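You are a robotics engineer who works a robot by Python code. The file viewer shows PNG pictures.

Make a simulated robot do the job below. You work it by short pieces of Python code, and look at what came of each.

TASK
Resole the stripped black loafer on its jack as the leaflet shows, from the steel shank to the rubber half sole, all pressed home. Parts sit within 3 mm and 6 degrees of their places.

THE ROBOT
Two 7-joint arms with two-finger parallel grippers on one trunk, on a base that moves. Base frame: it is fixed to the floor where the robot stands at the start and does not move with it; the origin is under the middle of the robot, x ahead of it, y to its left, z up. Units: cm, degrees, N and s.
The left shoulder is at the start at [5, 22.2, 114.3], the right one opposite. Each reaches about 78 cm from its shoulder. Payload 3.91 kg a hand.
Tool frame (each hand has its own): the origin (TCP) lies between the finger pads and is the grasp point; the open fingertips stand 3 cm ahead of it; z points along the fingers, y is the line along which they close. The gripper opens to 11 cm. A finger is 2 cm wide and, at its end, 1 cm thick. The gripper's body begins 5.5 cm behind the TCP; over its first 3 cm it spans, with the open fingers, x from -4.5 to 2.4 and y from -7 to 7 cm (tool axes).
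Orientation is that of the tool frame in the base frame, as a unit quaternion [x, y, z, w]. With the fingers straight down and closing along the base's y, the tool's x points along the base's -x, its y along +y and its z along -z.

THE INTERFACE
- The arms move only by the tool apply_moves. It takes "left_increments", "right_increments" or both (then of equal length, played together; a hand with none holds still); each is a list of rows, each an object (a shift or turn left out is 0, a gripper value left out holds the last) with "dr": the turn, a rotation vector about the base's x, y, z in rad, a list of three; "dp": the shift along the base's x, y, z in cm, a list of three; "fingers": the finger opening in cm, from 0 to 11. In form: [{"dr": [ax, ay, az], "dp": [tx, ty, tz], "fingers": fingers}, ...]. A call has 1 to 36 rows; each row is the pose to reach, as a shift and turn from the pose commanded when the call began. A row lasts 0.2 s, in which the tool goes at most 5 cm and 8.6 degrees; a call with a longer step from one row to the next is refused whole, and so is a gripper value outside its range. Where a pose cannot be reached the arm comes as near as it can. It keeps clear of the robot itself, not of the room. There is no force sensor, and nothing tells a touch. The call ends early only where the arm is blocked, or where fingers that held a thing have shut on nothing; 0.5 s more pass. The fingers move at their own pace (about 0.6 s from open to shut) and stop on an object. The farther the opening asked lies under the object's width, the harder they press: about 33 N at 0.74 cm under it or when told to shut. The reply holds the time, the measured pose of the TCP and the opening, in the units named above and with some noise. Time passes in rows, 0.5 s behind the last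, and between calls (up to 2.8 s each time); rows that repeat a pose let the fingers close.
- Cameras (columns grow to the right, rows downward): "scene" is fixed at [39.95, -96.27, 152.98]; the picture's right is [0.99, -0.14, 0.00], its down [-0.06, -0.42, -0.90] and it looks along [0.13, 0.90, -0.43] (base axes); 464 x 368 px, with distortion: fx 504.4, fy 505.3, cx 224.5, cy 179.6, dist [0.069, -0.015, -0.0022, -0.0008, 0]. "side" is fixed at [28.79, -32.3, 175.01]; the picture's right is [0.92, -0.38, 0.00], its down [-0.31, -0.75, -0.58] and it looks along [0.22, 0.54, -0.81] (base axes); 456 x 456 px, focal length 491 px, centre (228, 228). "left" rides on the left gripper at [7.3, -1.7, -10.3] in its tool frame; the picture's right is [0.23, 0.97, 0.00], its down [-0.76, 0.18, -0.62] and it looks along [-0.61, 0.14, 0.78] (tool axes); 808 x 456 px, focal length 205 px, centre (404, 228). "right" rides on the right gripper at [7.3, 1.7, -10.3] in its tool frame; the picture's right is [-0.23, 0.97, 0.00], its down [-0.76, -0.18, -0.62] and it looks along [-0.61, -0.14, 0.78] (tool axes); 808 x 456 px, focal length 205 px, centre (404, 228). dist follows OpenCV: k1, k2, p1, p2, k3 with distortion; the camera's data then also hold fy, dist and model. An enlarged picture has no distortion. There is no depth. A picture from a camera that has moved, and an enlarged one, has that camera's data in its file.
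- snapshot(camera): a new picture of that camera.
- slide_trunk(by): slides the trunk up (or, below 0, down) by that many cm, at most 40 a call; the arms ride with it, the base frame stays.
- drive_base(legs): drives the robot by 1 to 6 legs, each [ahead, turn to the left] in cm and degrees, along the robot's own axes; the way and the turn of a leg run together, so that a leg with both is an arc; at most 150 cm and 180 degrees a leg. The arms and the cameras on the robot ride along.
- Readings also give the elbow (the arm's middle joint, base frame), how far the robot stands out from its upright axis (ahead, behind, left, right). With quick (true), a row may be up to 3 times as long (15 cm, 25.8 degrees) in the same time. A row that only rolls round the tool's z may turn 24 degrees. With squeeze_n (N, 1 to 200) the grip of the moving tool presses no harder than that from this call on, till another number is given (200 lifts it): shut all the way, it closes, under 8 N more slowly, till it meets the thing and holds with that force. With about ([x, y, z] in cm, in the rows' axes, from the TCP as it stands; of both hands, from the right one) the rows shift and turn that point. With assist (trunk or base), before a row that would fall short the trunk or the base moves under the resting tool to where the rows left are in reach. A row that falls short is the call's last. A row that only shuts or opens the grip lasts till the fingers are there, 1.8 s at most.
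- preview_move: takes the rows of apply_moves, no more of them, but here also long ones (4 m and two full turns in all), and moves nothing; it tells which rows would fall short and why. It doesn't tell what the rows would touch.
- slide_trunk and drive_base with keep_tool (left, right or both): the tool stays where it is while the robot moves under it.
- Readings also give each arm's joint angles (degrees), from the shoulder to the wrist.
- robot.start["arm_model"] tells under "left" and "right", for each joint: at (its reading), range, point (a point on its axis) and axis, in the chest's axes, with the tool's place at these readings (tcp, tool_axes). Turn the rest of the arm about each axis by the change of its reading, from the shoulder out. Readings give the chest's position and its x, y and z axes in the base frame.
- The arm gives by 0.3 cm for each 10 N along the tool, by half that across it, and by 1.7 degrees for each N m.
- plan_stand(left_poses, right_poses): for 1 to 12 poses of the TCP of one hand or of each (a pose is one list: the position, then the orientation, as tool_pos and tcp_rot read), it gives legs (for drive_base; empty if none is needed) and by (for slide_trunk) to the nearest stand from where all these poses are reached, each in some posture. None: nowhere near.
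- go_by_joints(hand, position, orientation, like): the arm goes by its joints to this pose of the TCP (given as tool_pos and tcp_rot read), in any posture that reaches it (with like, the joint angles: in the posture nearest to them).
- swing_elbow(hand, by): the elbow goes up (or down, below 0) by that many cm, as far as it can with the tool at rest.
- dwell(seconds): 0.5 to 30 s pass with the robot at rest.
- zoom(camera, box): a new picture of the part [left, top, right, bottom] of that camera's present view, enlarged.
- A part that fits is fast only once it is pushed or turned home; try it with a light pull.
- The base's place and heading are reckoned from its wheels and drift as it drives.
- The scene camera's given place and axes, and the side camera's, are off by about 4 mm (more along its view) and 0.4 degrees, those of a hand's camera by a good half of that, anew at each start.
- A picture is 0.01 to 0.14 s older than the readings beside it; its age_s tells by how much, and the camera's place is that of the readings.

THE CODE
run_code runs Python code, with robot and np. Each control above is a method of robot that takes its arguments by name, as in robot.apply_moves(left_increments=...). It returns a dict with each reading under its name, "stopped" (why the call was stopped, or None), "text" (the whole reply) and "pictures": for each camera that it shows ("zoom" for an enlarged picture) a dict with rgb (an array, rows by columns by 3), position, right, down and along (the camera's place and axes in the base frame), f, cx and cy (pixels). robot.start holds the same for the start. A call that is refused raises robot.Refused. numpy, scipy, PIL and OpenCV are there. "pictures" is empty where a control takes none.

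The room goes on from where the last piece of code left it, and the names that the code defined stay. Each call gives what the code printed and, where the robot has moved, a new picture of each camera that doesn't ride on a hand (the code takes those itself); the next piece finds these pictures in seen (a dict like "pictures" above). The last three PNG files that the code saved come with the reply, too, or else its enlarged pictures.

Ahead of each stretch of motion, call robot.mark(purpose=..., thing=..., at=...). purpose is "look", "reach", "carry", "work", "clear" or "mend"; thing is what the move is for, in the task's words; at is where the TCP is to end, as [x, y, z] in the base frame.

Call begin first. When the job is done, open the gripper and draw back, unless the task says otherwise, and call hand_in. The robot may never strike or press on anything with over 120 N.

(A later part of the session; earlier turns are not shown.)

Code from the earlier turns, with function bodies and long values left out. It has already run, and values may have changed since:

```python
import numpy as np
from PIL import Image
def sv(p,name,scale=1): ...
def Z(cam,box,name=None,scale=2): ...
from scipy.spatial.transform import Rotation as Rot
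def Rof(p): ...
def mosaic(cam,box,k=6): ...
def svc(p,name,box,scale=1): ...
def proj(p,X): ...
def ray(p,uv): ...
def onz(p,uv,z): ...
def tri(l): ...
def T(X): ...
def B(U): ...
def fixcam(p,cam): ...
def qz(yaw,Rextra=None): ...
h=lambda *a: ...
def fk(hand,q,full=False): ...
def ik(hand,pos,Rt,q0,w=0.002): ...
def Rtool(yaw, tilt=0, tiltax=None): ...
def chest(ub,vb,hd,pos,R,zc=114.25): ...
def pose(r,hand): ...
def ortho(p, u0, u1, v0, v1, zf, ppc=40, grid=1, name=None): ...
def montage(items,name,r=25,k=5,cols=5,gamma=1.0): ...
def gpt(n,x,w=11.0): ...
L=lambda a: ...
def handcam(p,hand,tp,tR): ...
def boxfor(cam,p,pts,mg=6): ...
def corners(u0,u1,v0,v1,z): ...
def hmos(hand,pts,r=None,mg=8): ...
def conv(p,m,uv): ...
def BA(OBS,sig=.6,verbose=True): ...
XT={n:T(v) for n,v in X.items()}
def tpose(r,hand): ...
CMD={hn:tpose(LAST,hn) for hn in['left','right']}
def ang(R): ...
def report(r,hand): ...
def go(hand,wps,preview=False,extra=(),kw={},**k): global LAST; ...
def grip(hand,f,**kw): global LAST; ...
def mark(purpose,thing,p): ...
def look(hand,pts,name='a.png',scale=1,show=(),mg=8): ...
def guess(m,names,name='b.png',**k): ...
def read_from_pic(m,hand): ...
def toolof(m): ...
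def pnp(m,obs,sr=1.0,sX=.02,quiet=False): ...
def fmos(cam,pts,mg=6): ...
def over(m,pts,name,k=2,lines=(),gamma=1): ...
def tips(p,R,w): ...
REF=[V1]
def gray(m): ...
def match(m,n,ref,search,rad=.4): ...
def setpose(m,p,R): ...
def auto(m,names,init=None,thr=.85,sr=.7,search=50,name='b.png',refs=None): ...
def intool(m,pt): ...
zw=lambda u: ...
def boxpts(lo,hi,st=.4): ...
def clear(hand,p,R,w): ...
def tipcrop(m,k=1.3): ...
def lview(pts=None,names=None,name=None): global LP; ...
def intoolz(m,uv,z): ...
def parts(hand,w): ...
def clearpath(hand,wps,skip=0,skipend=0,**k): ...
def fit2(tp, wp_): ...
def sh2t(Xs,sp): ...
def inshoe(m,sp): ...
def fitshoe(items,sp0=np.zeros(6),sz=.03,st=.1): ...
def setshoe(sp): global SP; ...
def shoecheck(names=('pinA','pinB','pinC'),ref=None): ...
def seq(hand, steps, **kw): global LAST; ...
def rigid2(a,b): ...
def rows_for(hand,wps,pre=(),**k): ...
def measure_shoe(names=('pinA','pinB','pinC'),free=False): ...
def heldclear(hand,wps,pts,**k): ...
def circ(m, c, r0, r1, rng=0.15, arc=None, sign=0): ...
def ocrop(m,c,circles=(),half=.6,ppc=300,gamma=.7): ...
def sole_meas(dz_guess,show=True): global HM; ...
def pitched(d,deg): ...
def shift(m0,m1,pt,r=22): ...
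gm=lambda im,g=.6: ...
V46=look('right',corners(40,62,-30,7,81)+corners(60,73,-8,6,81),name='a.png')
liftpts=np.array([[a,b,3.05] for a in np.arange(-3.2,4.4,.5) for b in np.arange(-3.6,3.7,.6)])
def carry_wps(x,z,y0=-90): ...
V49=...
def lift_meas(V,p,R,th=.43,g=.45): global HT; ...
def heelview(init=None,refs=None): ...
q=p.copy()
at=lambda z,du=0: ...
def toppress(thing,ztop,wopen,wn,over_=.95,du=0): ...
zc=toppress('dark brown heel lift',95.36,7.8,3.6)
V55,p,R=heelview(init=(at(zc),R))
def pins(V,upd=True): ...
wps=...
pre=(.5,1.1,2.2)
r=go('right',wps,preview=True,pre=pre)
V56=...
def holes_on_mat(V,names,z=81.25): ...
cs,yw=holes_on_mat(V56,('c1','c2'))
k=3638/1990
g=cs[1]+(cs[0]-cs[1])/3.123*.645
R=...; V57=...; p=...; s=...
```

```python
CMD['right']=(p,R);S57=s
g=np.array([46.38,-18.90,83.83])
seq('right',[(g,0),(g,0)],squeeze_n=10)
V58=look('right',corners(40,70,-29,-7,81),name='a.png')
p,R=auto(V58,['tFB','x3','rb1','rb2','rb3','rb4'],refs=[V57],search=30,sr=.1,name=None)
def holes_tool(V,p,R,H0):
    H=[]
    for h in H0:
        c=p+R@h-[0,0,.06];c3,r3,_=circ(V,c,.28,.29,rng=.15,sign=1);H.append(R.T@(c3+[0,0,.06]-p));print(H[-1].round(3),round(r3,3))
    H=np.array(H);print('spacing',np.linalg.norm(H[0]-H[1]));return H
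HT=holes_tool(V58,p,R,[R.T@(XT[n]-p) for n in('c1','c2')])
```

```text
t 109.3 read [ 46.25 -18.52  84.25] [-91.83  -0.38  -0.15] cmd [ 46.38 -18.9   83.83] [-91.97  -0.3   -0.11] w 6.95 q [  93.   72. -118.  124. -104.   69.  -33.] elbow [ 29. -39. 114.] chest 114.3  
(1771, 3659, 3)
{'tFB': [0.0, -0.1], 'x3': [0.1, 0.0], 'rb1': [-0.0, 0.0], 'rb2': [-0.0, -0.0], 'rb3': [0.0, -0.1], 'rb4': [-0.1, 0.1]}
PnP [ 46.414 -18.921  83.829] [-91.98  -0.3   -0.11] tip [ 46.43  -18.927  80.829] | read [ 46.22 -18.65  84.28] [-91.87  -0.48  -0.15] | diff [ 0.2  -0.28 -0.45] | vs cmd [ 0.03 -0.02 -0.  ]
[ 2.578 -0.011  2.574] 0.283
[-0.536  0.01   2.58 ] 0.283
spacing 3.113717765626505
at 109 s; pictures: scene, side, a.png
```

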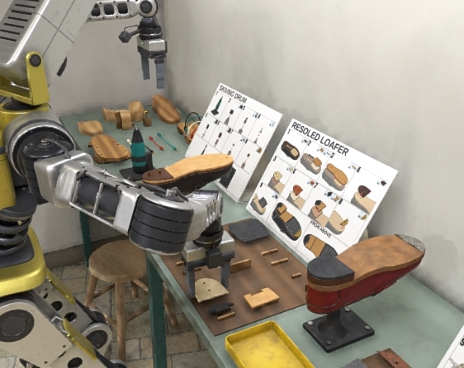

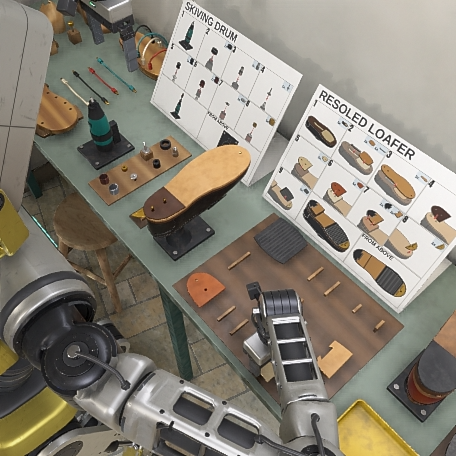

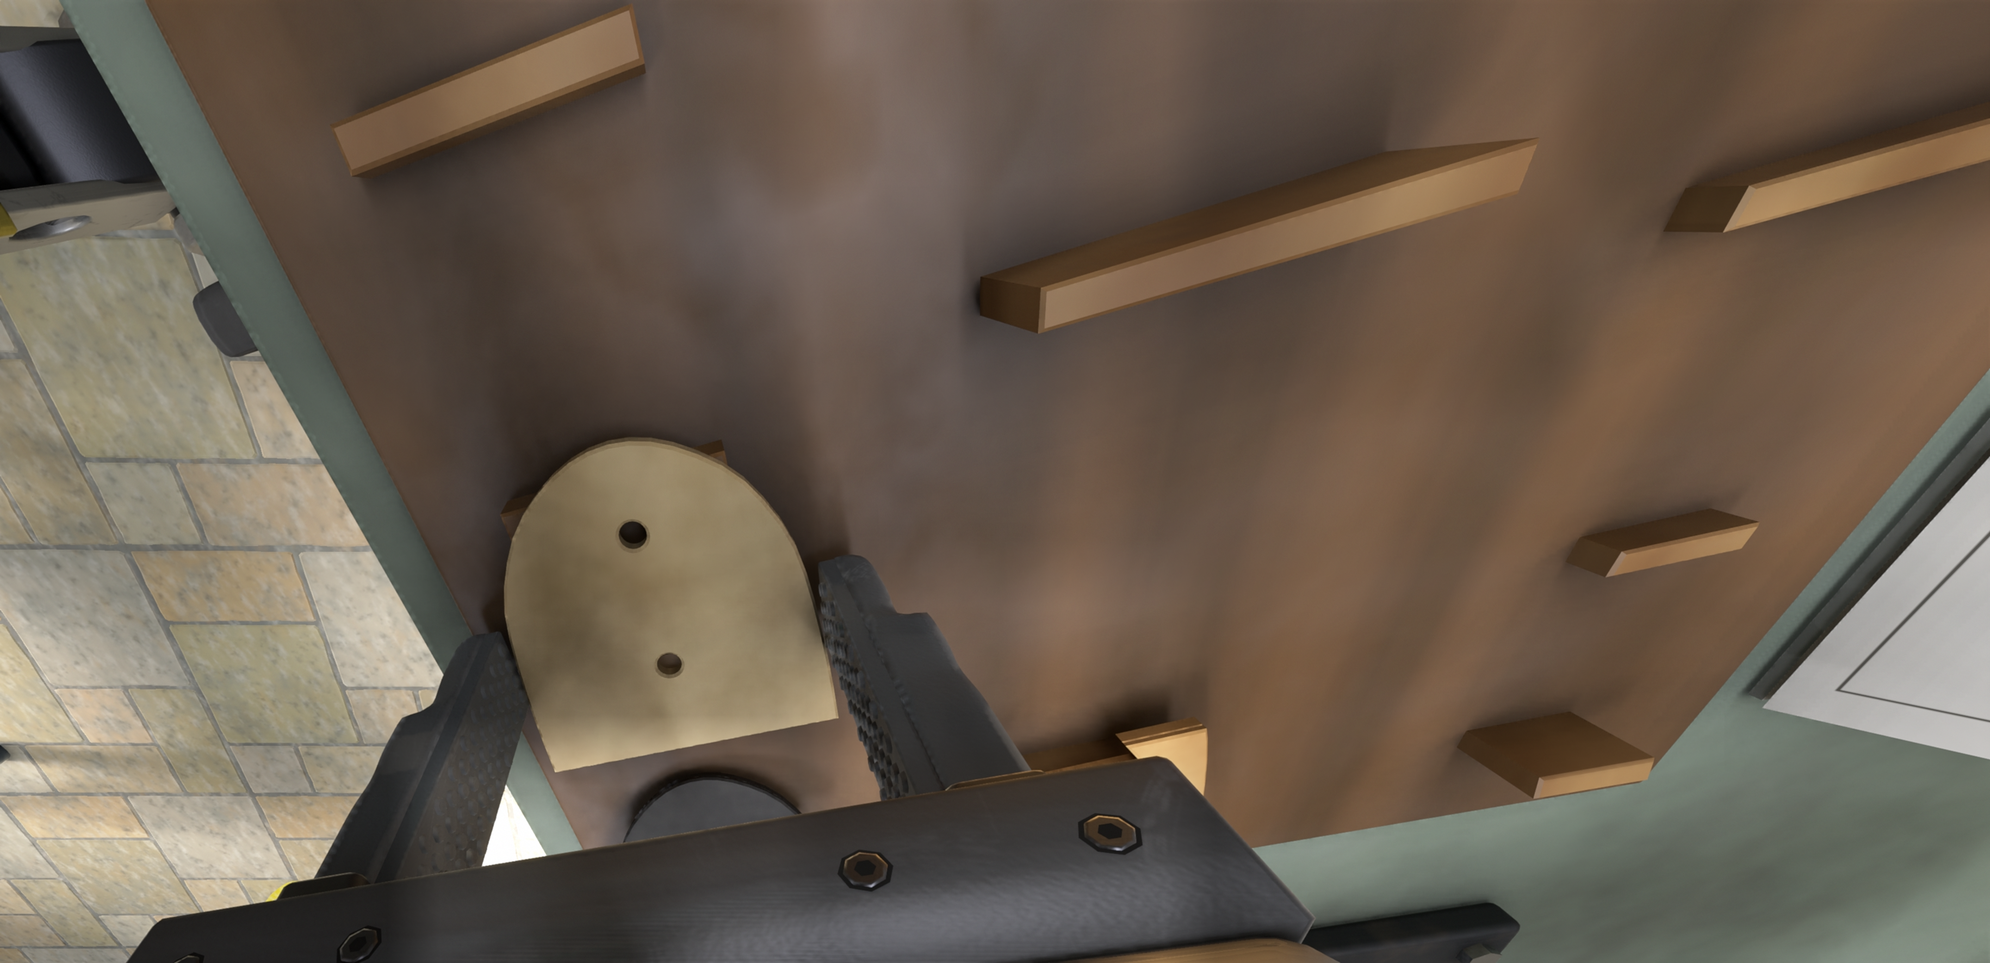

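```python
CMD['right']=(p,R)
x,res=fit2(HT,[XT['pinA'],XT['pinB']]);print(x,res)
xa=x-[.08,.25,0]
wps=[(p+[0,0.4,5.5],Rtool(-89),None),(np.array([47.2,3.5,101.3]),Rtool(-28),None),(np.array([xa[0],xa[1]-.8,102.0]),Rtool(x[2]-1),None),(np.array([xa[0],xa[1],100.0]),Rtool(x[2]),None)]
clearpath('right',wps,pre=(.3,));heldclear('right',wps,liftpts,pre=(.3,))
r=go('right',wps,preview=True,pre=(.3,))
def lift_meas(V,p,R,g=.5):
    ims=[];H=holes_tool(V,p,R,HT);e=[]
    for i,pn in enumerate(('pinA','pinB')):
        e.append(p+R@H[i]-XT[pn]);print(pn,'d',(H[i]-HT[i]).round(3),'hole-pin',e[-1].round(3))
        ims.append(ocrop(V,XT[pn],[(XT[pn],.173,(0,255,255))],half=.9,ppc=350,gamma=g))
    Image.fromarray(np.hstack(ims)).save('a.png')
    return H,np.array(e)
if 'every row is in reach' in r['text']:
    mark('carry','cream heel lift',[x[0],x[1],98.36])
    go('right',wps,pre=(.3,))
    V59,p,R=heelview()
    H,e=lift_meas(V59,p,R)
```

```text
[47.72558889 16.16542187  1.61196012] [[ 0.00808777  0.00028184]
 [-0.00808777 -0.00028184]]
{'body': 8.8, 'blk': 9.3, 'cam': 13.37, 'carr': 7.6, 'wrist': 18.3} fingers [30.5 30.4 30.  28.4 25.6 22.5 19.5 16.5 13.5 10.6  7.8  5.1  2.6  1.8  2.   1.8  0.7  0.2]
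held [28.1 27.9 27.1 25.3 22.5 19.6 16.8 14.2 11.6  9.2  6.9  4.8  3.   1.9  2.   1.8  0.8  0.3] umax 51.8
18 every row is in reach
t 113.4 read [ 47.47  16.21 100.44] [ 1.81  0.03 -0.23] cmd [ 47.65  15.92 100.  ] [ 1.61  0.   -0.  ] w 6.96 q [104.   6. -94.  99. -77.  86. -89.] elbow [ 47. -12. 121.] chest 114.34  
(1249, 1769, 3)
{'r1': [-0.1, 0.1], 'r2': [-0.2, 0.1], 'rF': [0.3, 0.3], 'rN': [-0.1, -0.0], 'eH': [-0.1, 0.1], 'eN': [-0.1, -0.2], 'eF': [-0.0, 0.2], 'uNB': [0.1, -0.3], 'pm1': [-0.1, 0.1], 'pm2': [0.1, -0.0], 'pm3': [-0.1, 0.2], 'pm4': [0.2, 0.2], 'ra1': [0.0, 0.2], 'ra2': [0.1, 0.0], 'ra3': [0.0, -0.2], 'ra4': [-0.2, 0.1], 'ra5': [0.1, -0.0], 'ra7': [-0.1, 0.0], 'mN2': [0.1, -0.2], 'bolt': [0.5, -1.4], 'er1': [-0.1, 0.1], 'er2': [-0.2, 0.1]}
PnP [47.74  16.133 99.992] [ 1.69 -0.04 -0.22] tip [47.742 16.121 96.992] | read [ 47.48  16.23 100.51] [ 1.7  -0.22 -0.08] | diff [ 0.26 -0.1  -0.52] | vs cmd [ 0.09  0.22 -0.01]
[ 2.578 -0.011  2.574] 0.283
[-0.539  0.01   2.58 ] 0.28
spacing 3.1167158059790334
pinA d [-0. -0.  0.] hole-pin [ 0.024 -0.046  0.862]
pinB d [-0.003 -0.     0.   ] hole-pin [ 0.011 -0.042  0.86 ]
at 113 s; pictures: scene, side, a.png
```

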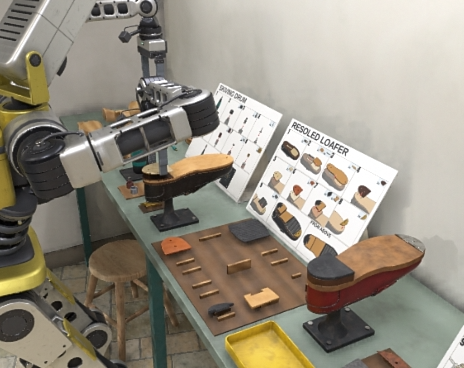

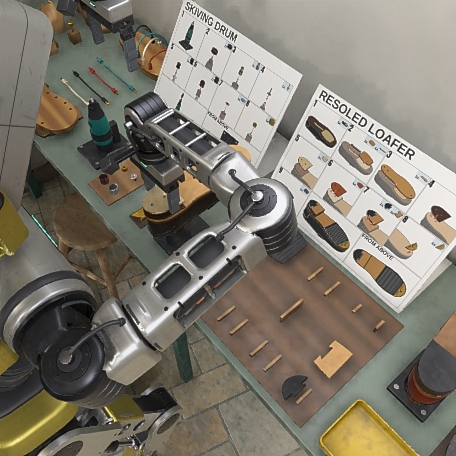

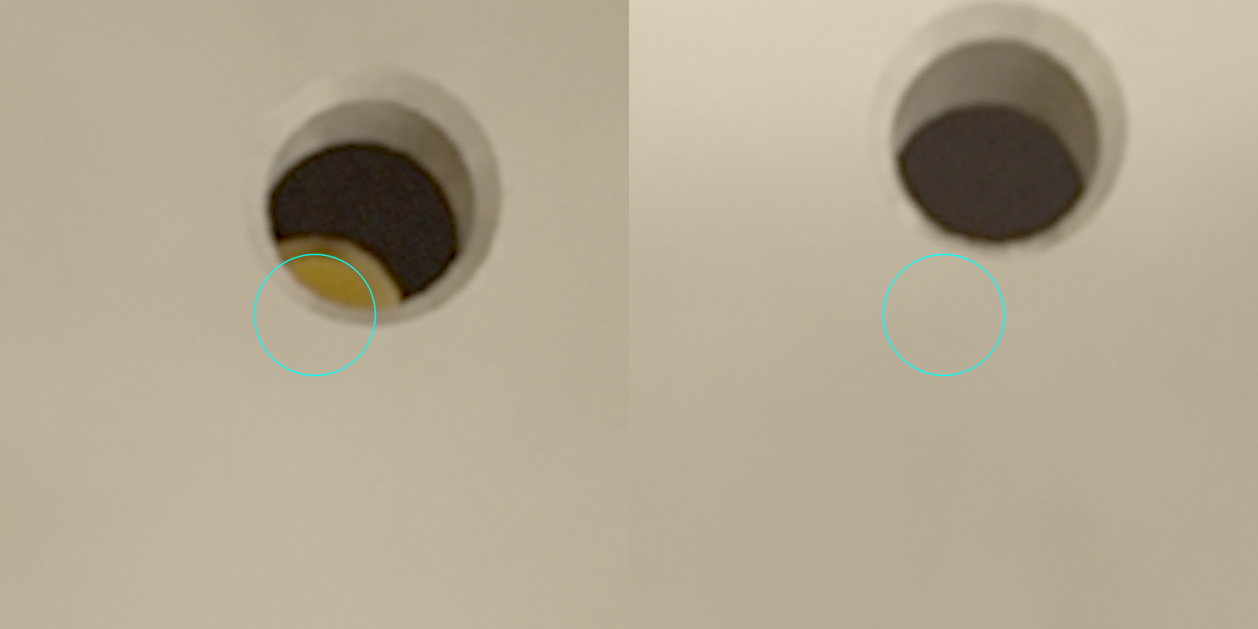

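```python
CMD['right']=(p,R);HT=H
d=-e.mean(0);d[2]=-(e[:,2].mean()-.52);d[0]-=.015
seq('right',[(p+d*.5,None),(p+d,None)])
V60,p,R=heelview()
H,e=lift_meas(V60,p,R)
```

```text
t 114.0 read [ 47.52  16.17 100.14] [ 1.7  -0.11 -0.02] cmd [47.71 16.18 99.65] [ 1.69 -0.04 -0.22] w 6.96 q [103.   6. -94.  99. -77.  85. -89.] elbow [ 47. -13. 121.] chest 114.34  
(1262, 1788, 3)
{'r1': [0.1, 0.1], 'r2': [0.1, 0.1], 'rF': [-0.0, -0.0], 'rN': [0.1, 0.4], 'eH': [0.0, 0.0], 'eN': [0.1, 0.0], 'eF': [0.0, 0.2], 'uNB': [0.2, -0.1], 'pm1': [-0.3, 0.2], 'pm2': [0.1, -0.1], 'pm3': [-0.3, 0.2], 'pm4': [0.1, 0.2], 'ra1': [-0.2, 0.1], 'ra2': [-0.1, 0.0], 'ra3': [-0.1, -0.0], 'ra4': [-0.2, -0.1], 'ra5': [0.2, 0.0], 'ra7': [-0.1, -0.1], 'mN2': [0.2, -0.3], 'bolt': [0.5, -1.2], 'er1': [-0.2, -0.2], 'er2': [-0.2, 0.1]}
PnP [47.767 16.14  99.803] [ 1.58 -0.1  -0.13] tip [47.772 16.133 96.803] | read [ 47.52  16.26 100.15] [ 1.56 -0.15 -0.08] | diff [ 0.25 -0.12 -0.35] | vs cmd [ 0.06 -0.04  0.15]
[ 2.581 -0.008  2.574] 0.283
[-0.545  0.01   2.58 ] 0.28
spacing 3.125609453298952
pinA d [ 0.003  0.003 -0.   ] hole-pin [ 0.051 -0.027  0.669]
pinB d [-0.006 -0.     0.   ] hole-pin [ 0.047 -0.032  0.671]
at 114 s; pictures: scene, side, a.png
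```

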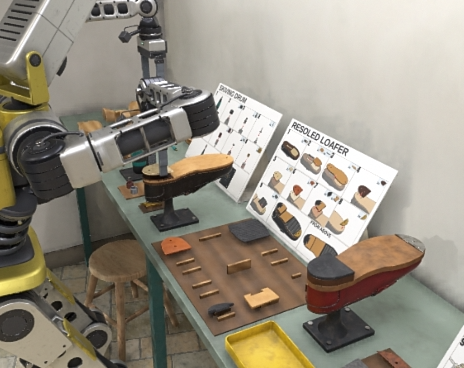

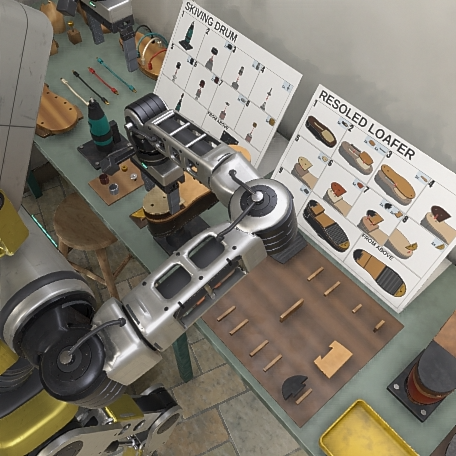

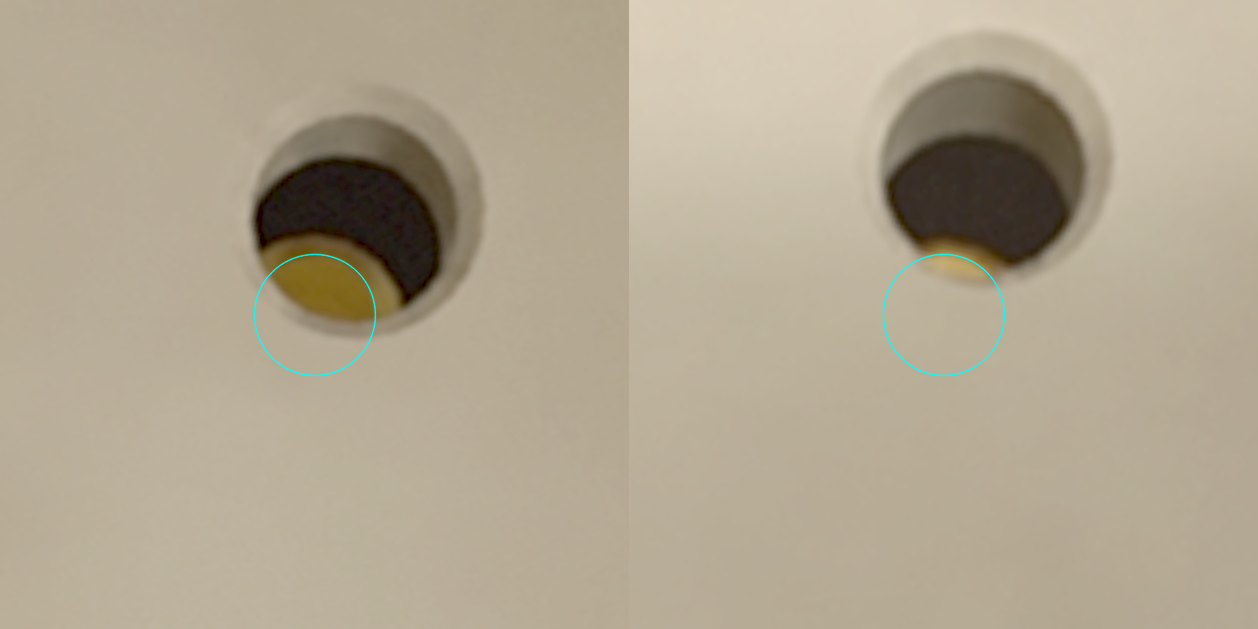

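```python
CMD['right']=(p,R)
for n in('pinA','pinB'): XT[n]=XT[n]-[.01,0,0]
d=np.array([-.07,.03,-.15])
seq('right',[(p+d,None)])
V61,p,R=heelview()
H,e=lift_meas(V61,p,R)
if np.abs(e[:,:2]).max()<.025:
    CMD['right']=(p,R);d=-e.mean(0)*[1,1,0]-[.015,0,0]
    seq('right',[(p+d+[0,0,-.12],None),(p+d+[0,0,-.28],None),(p+d+[0,0,-.48],None)])
    V62,p,R=heelview()
    H,e=lift_meas(V62,p,R)
```

```text
t 114.6 read [47.34 16.25 99.85] [ 1.7  -0.11 -0.02] cmd [47.7  16.17 99.65] [ 1.58 -0.1  -0.13] w 6.96 q [103.   6. -95.  99. -78.  85. -89.] elbow [ 47. -12. 121.] chest 114.34  
(1259, 1795, 3)
{'r1': [0.1, 0.3], 'r2': [-0.0, -0.1], 'rF': [0.1, 0.2], 'rN': [-0.2, -0.2], 'eH': [0.0, 0.1], 'eN': [0.1, -0.1], 'eF': [0.1, -0.1], 'uNB': [0.0, -0.3], 'pm1': [-0.4, 0.1], 'pm2': [0.1, -0.2], 'pm3': [-0.1, -0.1], 'pm4': [0.2, 0.2], 'ra1': [0.0, 0.1], 'ra2': [0.2, 0.0], 'ra3': [0.0, -0.1], 'ra4': [-0.3, -0.1], 'ra5': [-0.0, -0.0], 'ra7': [-0.1, 0.1], 'mN2': [0.3, -0.1], 'bolt': [0.1, 0.1], 'er1': [-0.1, 0.0], 'er2': [-0.1, 0.0]}
PnP [47.67  16.192 99.578] [ 1.57 -0.1  -0.15] tip [47.675 16.184 96.578] | read [47.37 16.26 99.98] [ 1.67 -0.11 -0.1 ] | diff [ 0.3  -0.07 -0.4 ] | vs cmd [-0.03  0.02 -0.07]
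[ 2.581 -0.008  2.574] 0.283
[-0.524  0.011  2.58 ] 0.29
spacing 3.1046215880977877
pinA d [ 0.003  0.003 -0.   ] hole-pin [-0.036  0.025  0.444]
pinB d [ 0.015  0.    -0.   ] hole-pin [-0.061  0.019  0.446]
at 115 s; pictures: scene, side, a.png
```

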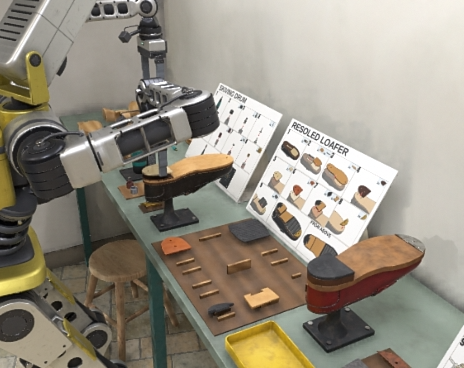

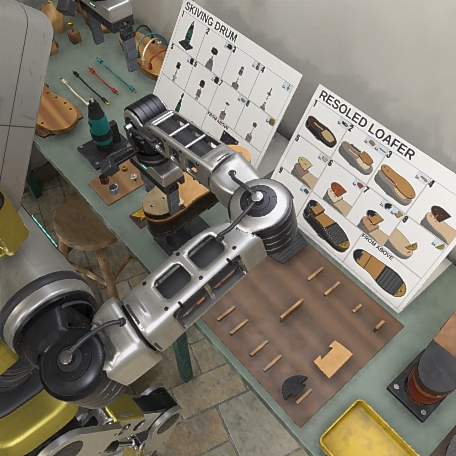

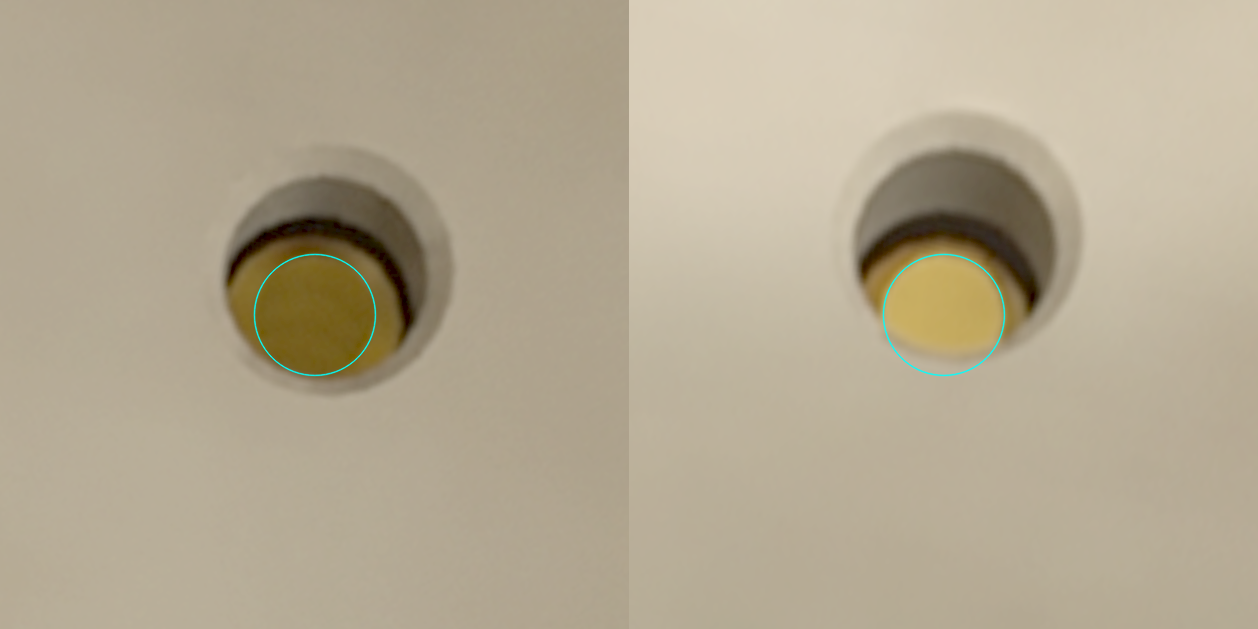

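```python
CMD['right']=(p,R);d=np.array([.025,-.018,0])
seq('right',[(p+d+[0,0,-.04],None),(p+d+[0,0,-.2],None),(p+d+[0,0,-.42],None)])
V62,p,R=heelview()
H,e=lift_meas(V62,p,R)
```

```text
t 115.4 read [47.33 16.34 99.47] [ 1.7  0.  -0. ] cmd [47.69 16.17 99.16] [ 1.57 -0.1  -0.15] w 6.96 q [103.   6. -95.  99. -78.  85. -89.] elbow [ 47. -12. 121.] chest 114.33  
(1265, 1811, 3)
{'r1': [0.2, 0.1], 'r2': [-0.1, -0.1], 'rF': [-0.0, 0.2], 'rN': [-0.0, -0.1], 'eH': [0.0, -0.0], 'eN': [-0.0, -0.1], 'eF': [-0.0, -0.1], 'uNB': [0.1, -0.3], 'pm1': [-0.2, 0.1], 'pm2': [0.1, -0.3], 'pm3': [-0.2, -0.1], 'pm4': [0.3, 0.3], 'ra1': [-0.0, -0.1], 'ra2': [0.2, -0.1], 'ra3': [-0.1, 0.0], 'ra4': [-0.1, -0.1], 'ra5': [-0.1, -0.0], 'ra7': [0.1, 0.2], 'mN2': [0.3, -0.0], 'bolt': [-0.0, 0.7], 'er1': [-0.0, -0.1], 'er2': [-0.0, 0.1]}
PnP [47.651 16.203 99.192] [ 1.57 -0.08 -0.15] tip [47.656 16.195 96.192] | read [47.47 16.31 99.64] [ 1.66 -0.03 -0.26] | diff [ 0.18 -0.11 -0.45] | vs cmd [-0.04  0.03  0.03]
[ 2.566 -0.017  2.574] 0.287
[-0.542  0.004  2.58 ] 0.287
spacing 3.107721064691377
pinA d [-0.012 -0.006  0.   ] hole-pin [-0.04   0.027  0.059]
pinB d [-0.003 -0.006  0.   ] hole-pin [-0.063  0.024  0.06 ]
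at 115 s; pictures: scene, side, a.png
```

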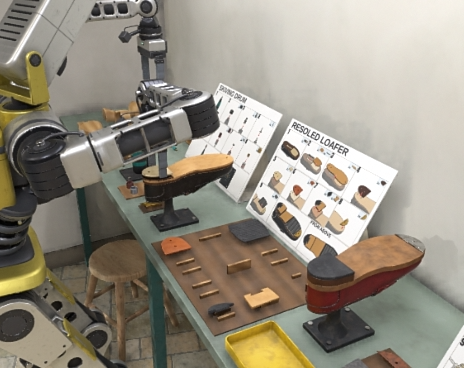

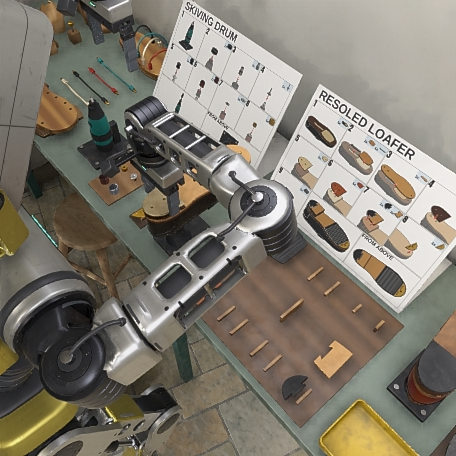

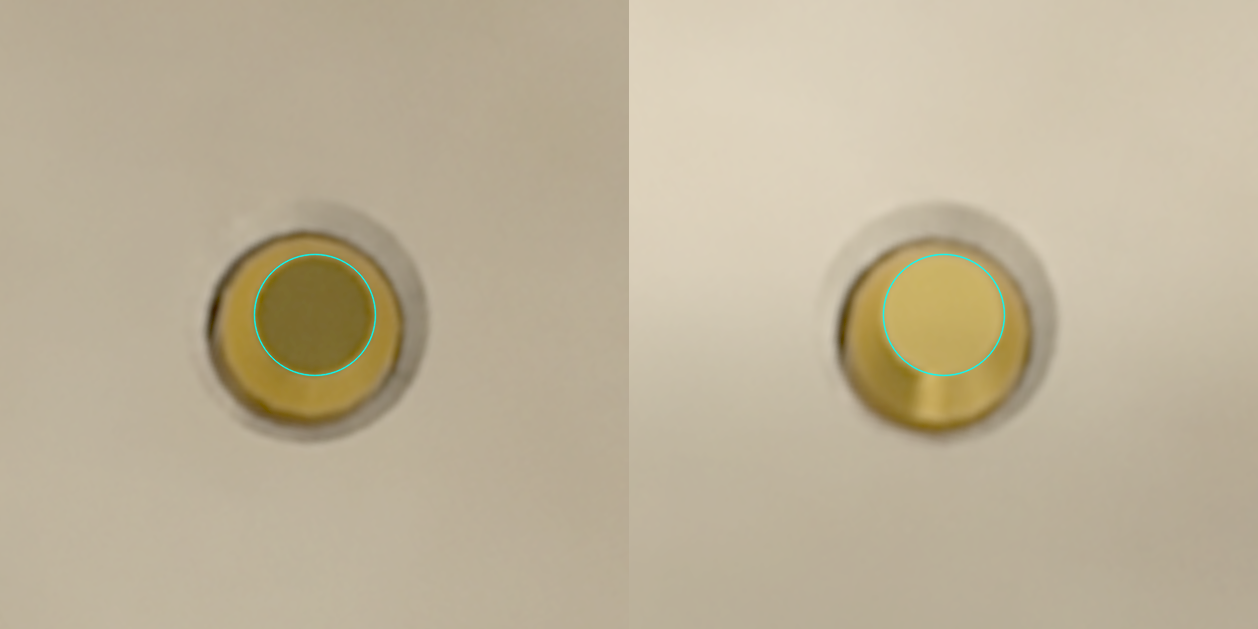

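```python
q=CMD['right'][0].copy();q[0]+=.01
seq('right',[(at(98.9),None),(at(98.6),None),(at(98.35),None)])
zc=toppress('cream heel lift',95.75,7.7,3.6,du=-.1)
V63,p,R=heelview(init=(at(zc,-.1),R))
s=fmos('scene',corners(42,53,11,21,94)+corners(42,53,11,21,99));over(s,[],'c.png',3,gamma=.6)
pins(V63,False)
for yw_,tl in [(-90,0)]:
    for z in (83.85,86,88,90,93,96): print(z,clear('right',np.array([46.28,1.86,z]),Rtool(yw_),8.4))
```

```text
t 116.5 read [47.45 16.3  98.94] [ 1.7  -0.13  0.1 ] cmd [47.7  16.17 98.35] [ 1.57 -0.1  -0.15] w 6.96 q [102.   6. -96.  99. -79.  84. -89.] elbow [ 47. -13. 120.] chest 114.34  
t 118.9 read [47.26 16.21 99.14] [ 1.7  -0.23 -0.03] cmd [47.6  16.17 97.88] [ 1.57 -0.1  -0.15] w 3.67 q [102.   6. -95.  99. -79.  84. -88.] elbow [ 47. -13. 121.] chest 114.37  
(1272, 1833, 3)
{'r1': [0.3, 0.0], 'r2': [0.0, -0.0], 'rF': [-0.0, 0.2], 'rN': [0.2, 0.4], 'eH': [0.0, -0.0], 'eN': [0.1, -0.0], 'eF': [-0.2, -0.3], 'pm1': [0.1, 0.2], 'pm2': [0.2, -0.2], 'pm3': [-0.1, -0.2], 'pm4': [0.1, 0.2], 'ra1': [-0.1, -0.1], 'ra2': [0.0, 0.0], 'ra3': [-0.2, 0.1], 'ra4': [-0.3, -0.3], 'ra5': [0.0, -0.0], 'ra7': [-0.1, -0.1], 'mN2': [0.1, -0.3], 'bolt': [-0.1, 0.8], 'er1': [-0.2, -0.1], 'er2': [-0.0, -0.0]}
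PnP [47.563 16.223 98.81 ] [ 1.6  -0.26  0.  ] tip [47.577 16.223 95.81 ] | read [47.41 16.39 99.31] [ 1.68 -0.37  0.05] | diff [ 0.15 -0.16 -0.5 ] | vs cmd [-0.04  0.05  0.93]
pinA [0.006 0.009 0.   ] 0.247 [0.006 0.009 0.   ] 0.168
pinB [0.003 0.012 0.   ] 0.25 [0.024 0.009 0.   ] 0.184
83.85 {'body': np.float64(8.29), 'blk': np.float64(12.69), 'cam': np.float64(0.15), 'carr': np.float64(9.39), 'wrist': np.float64(6.56), 'fing': np.float64(9.8)}
86 {'body': np.float64(8.29), 'blk': np.float64(12.69), 'cam': np.float64(0.96), 'carr': np.float64(9.39), 'wrist': np.float64(7.54), 'fing': np.float64(9.79)}
88 {'body': np.float64(8.29), 'blk': np.float64(12.69), 'cam': np.float64(2.18), 'carr': np.float64(9.39), 'wrist': np.float64(8.83), 'fing': np.float64(9.79)}
90 {'body': np.float64(8.29), 'blk': np.float64(12.69), 'cam': np.float64(3.6), 'carr': np.float64(9.39), 'wrist': np.float64(10.36), 'fing': np.float64(9.79)}
93 {'body': np.float64(8.48), 'blk': np.float64(12.9), 'cam': np.float64(6.32), 'carr': np.float64(9.41), 'wrist': np.float64(12.89), 'fing': np.float64(9.79)}
96 {'body': np.float64(9.58), 'blk': np.float64(13.75), 'cam': np.float64(9.22), 'carr': np.float64(10.06), 'wrist': np.float64(15.58), 'fing': np.float64(9.79)}
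at 119 s; pictures: scene, side, c.png, a.png
```

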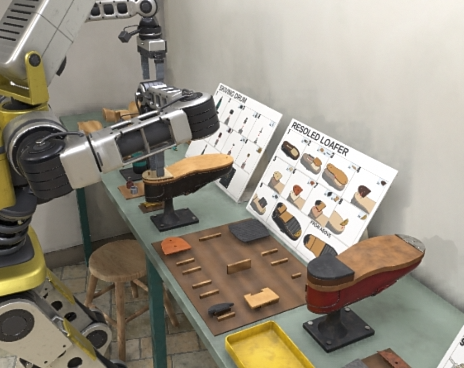

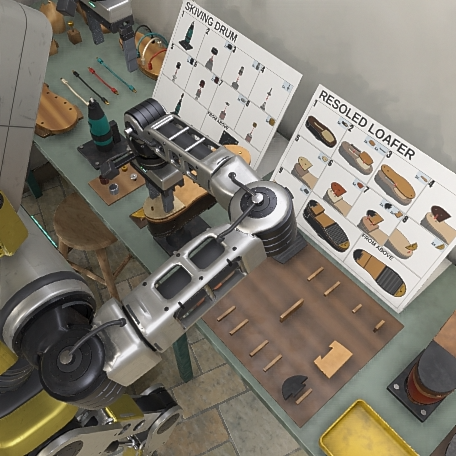

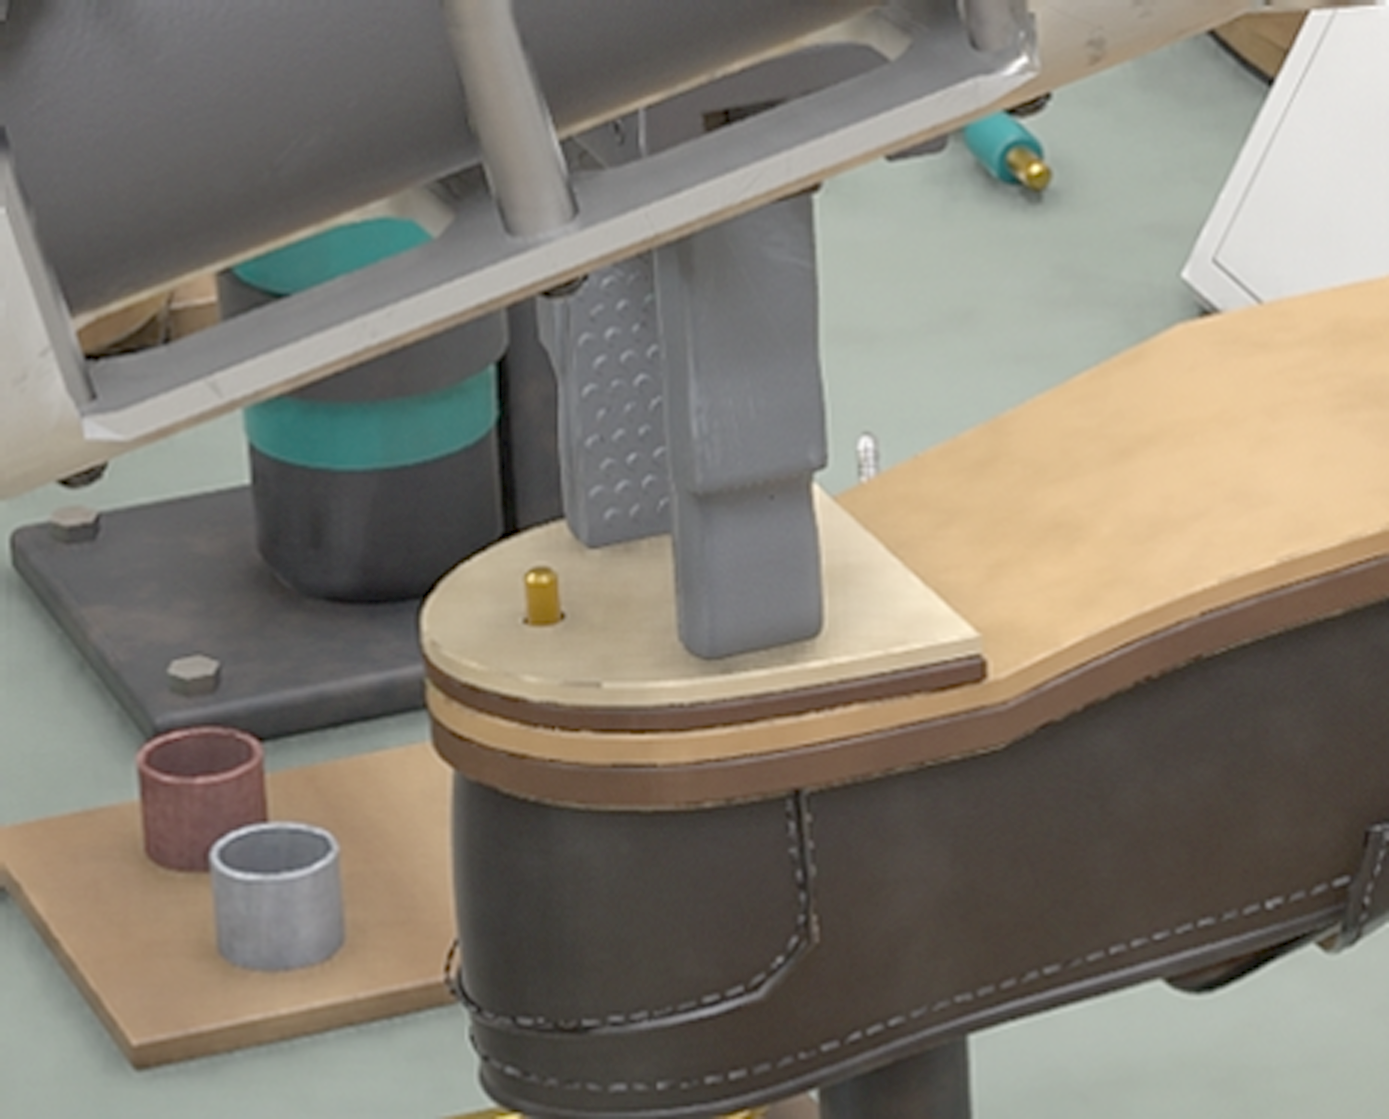

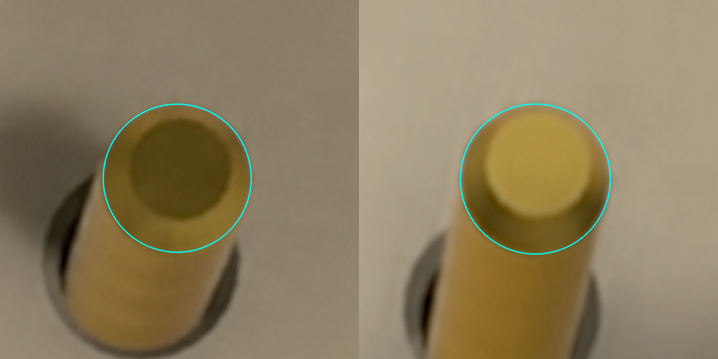

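```python
for n in('pinA','pinB'): XT[n]=XT[n]+[.006,.01,0]
Rt=lambda yaw,ph:Rtool(yaw)@Rot.from_euler('y',ph,degrees=True).as_matrix()
Rg=Rt(-90,12);gp=np.array([46.285,0.86,80.80])-Rg@np.array([-1,0,3.0]);print(gp)
for dz in (0,2,4): print(clear('right',gp+[0,0,dz],Rg,8.4))
wps=[(np.array([47.5,15.2,102.0]),Rt(0,1),4.5),(np.array([47.0,3.5,101.3]),Rt(-45,7),8.4),(np.array([46.4,0.6,94.0]),Rt(-87,12),8.4),(gp+[.12,0,2.6],Rg,8.4)]
pre=(.5,1.1,2.0)
c=clearpath('right',wps,pre=pre)
r=go('right',wps,preview=True,pre=pre)
```

```text
[46.285       1.21441253 83.94235449]
{'body': np.float64(10.13), 'blk': np.float64(14.54), 'cam': np.float64(3.72), 'carr': np.float64(10.96), 'wrist': np.float64(10.45), 'fing': np.float64(11.06)}
{'body': np.float64(10.13), 'blk': np.float64(14.54), 'cam': np.float64(4.58), 'carr': np.float64(10.96), 'wrist': np.float64(11.16), 'fing': np.float64(10.64)}
{'body': np.float64(10.13), 'blk': np.float64(14.54), 'cam': np.float64(5.47), 'carr': np.float64(10.96), 'wrist': np.float64(12.17), 'fing': np.float64(10.23)}
{'body': 7.17, 'blk': 7.68, 'cam': 4.83, 'carr': 5.97, 'wrist': 11.44} fingers [ 0.2  0.   0.1  0.6  1.8  2.   1.9  1.8  1.9  2.9  4.5  5.2  6.1  7.1  8.1  9.2 10.  10.1 10.4 10.5]
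20 every row is in reach
at 119 s; pictures: scene, side
```

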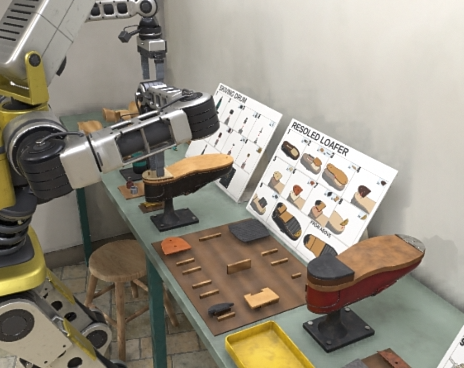

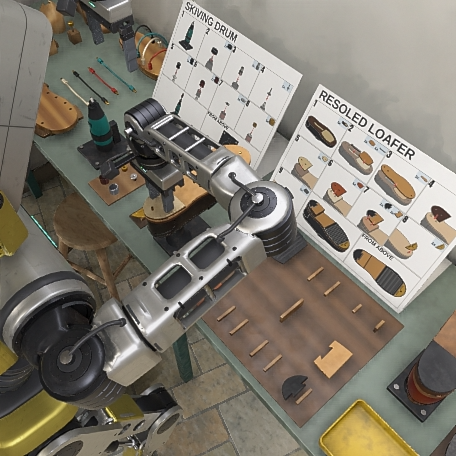

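```python
r2_=go('right',[(np.array([48.3,16.2,99.0]),Rt(1.7,13),None)],preview=True)
print([j['range'] for j in robot.start['arm_model']['right']['joints']] if 'joints' in robot.start['arm_model']['right'] else robot.start['arm_model']['right'])
if 'every row is in reach' in r2_['text']:
    mark('reach','red heel lift',gp)
    go('right',wps,pre=pre,kw=dict(squeeze_n=200))
    V64=look('right',corners(40,66,-8,14,81),name='a.png')
    p,R=auto(V64,['r1','r2','rF','rN','uNF','uNB','ra1','ra2','ra4','mN2','bNR','bFR'],refs=REF+[V46,V49],search=50,sr=.05)
    cs,yw=holes_on_mat(V64,('r1','r2'),81.23)
```

```text
4 every row is in reach
{'at': [111.09, 33.03, -66.51, 108.81, -59.17, 115.16, -93.34], 'range': [[-66.0, 170.0], [-23.0, 147.0], [-147.0, 147.0], [2.0, 144.0], [-164.0, 164.0], [-115.0, 115.0], [-172.0, 172.0]], 'point': [[5.0, -15.78, 0.0], [5.0, -22.22, 0.0], [11.98, -27.09, 2.69], [28.92, -36.91, 10.08], [31.11, -29.12, 14.93], [32.16, -11.42, 23.25], [32.15, -11.42, 17.75]], 'axis': [[0.0, -1.0, 0.0], [0.3598, 0.0, -0.933], [0.7822, -0.5451, 0.3017], [-0.5327, -0.3342, 0.7775], [0.0536, 0.9036, 0.4251], [-0.9983, 0.0589, 0.0005], [-0.0005, -0.0001, -1.0]], 'slides': [False, False, False, False, False, False, False], 'tcp': [32.15, -11.42, 4.25], 'tool_axes': [[-1.0, 0.0007, 0.0005], [0.0007, 1.0, -0.0001], [-0.0005, -0.0001, -1.0]]}
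t 123.3 read [45.95  1.27 86.87] [-90.    -0.08  12.24] cmd [46.4   1.21 86.54] [-90.   0.  12.] w 8.37 q [  92.   42. -112.  124.  -99.   60.   -6.] elbow [ 42. -30. 115.] chest 114.26  
(1736, 2924, 3)
{'r1': [0.1, 0.0], 'r2': [0.1, -0.4], 'rF': [-0.0, 0.1], 'rN': [-1.3, 1.1], 'uNF': [0.9, -1.2], 'uNB': [-1.9, 0.1], 'ra4': [2.0, 0.2]}
PnP [46.27   1.184 86.608] [-90.05  -0.05  12.02] tip [46.273  1.808 83.674] | read [45.93  1.26 87.17] [-90.02  -0.12  12.16] | diff [ 0.35 -0.08 -0.57] | vs cmd [-0.13 -0.03  0.07]
r1 [46.265  4.365 81.23 ] 0.35 [46.258  4.367 81.17 ] 0.284
r2 [46.255  1.201 81.23 ] 0.331 [46.266  1.23  81.17 ] 0.283
spacing 3.165 yaw -90.19
at 123 s; pictures: scene, side, a.png, b.png
```

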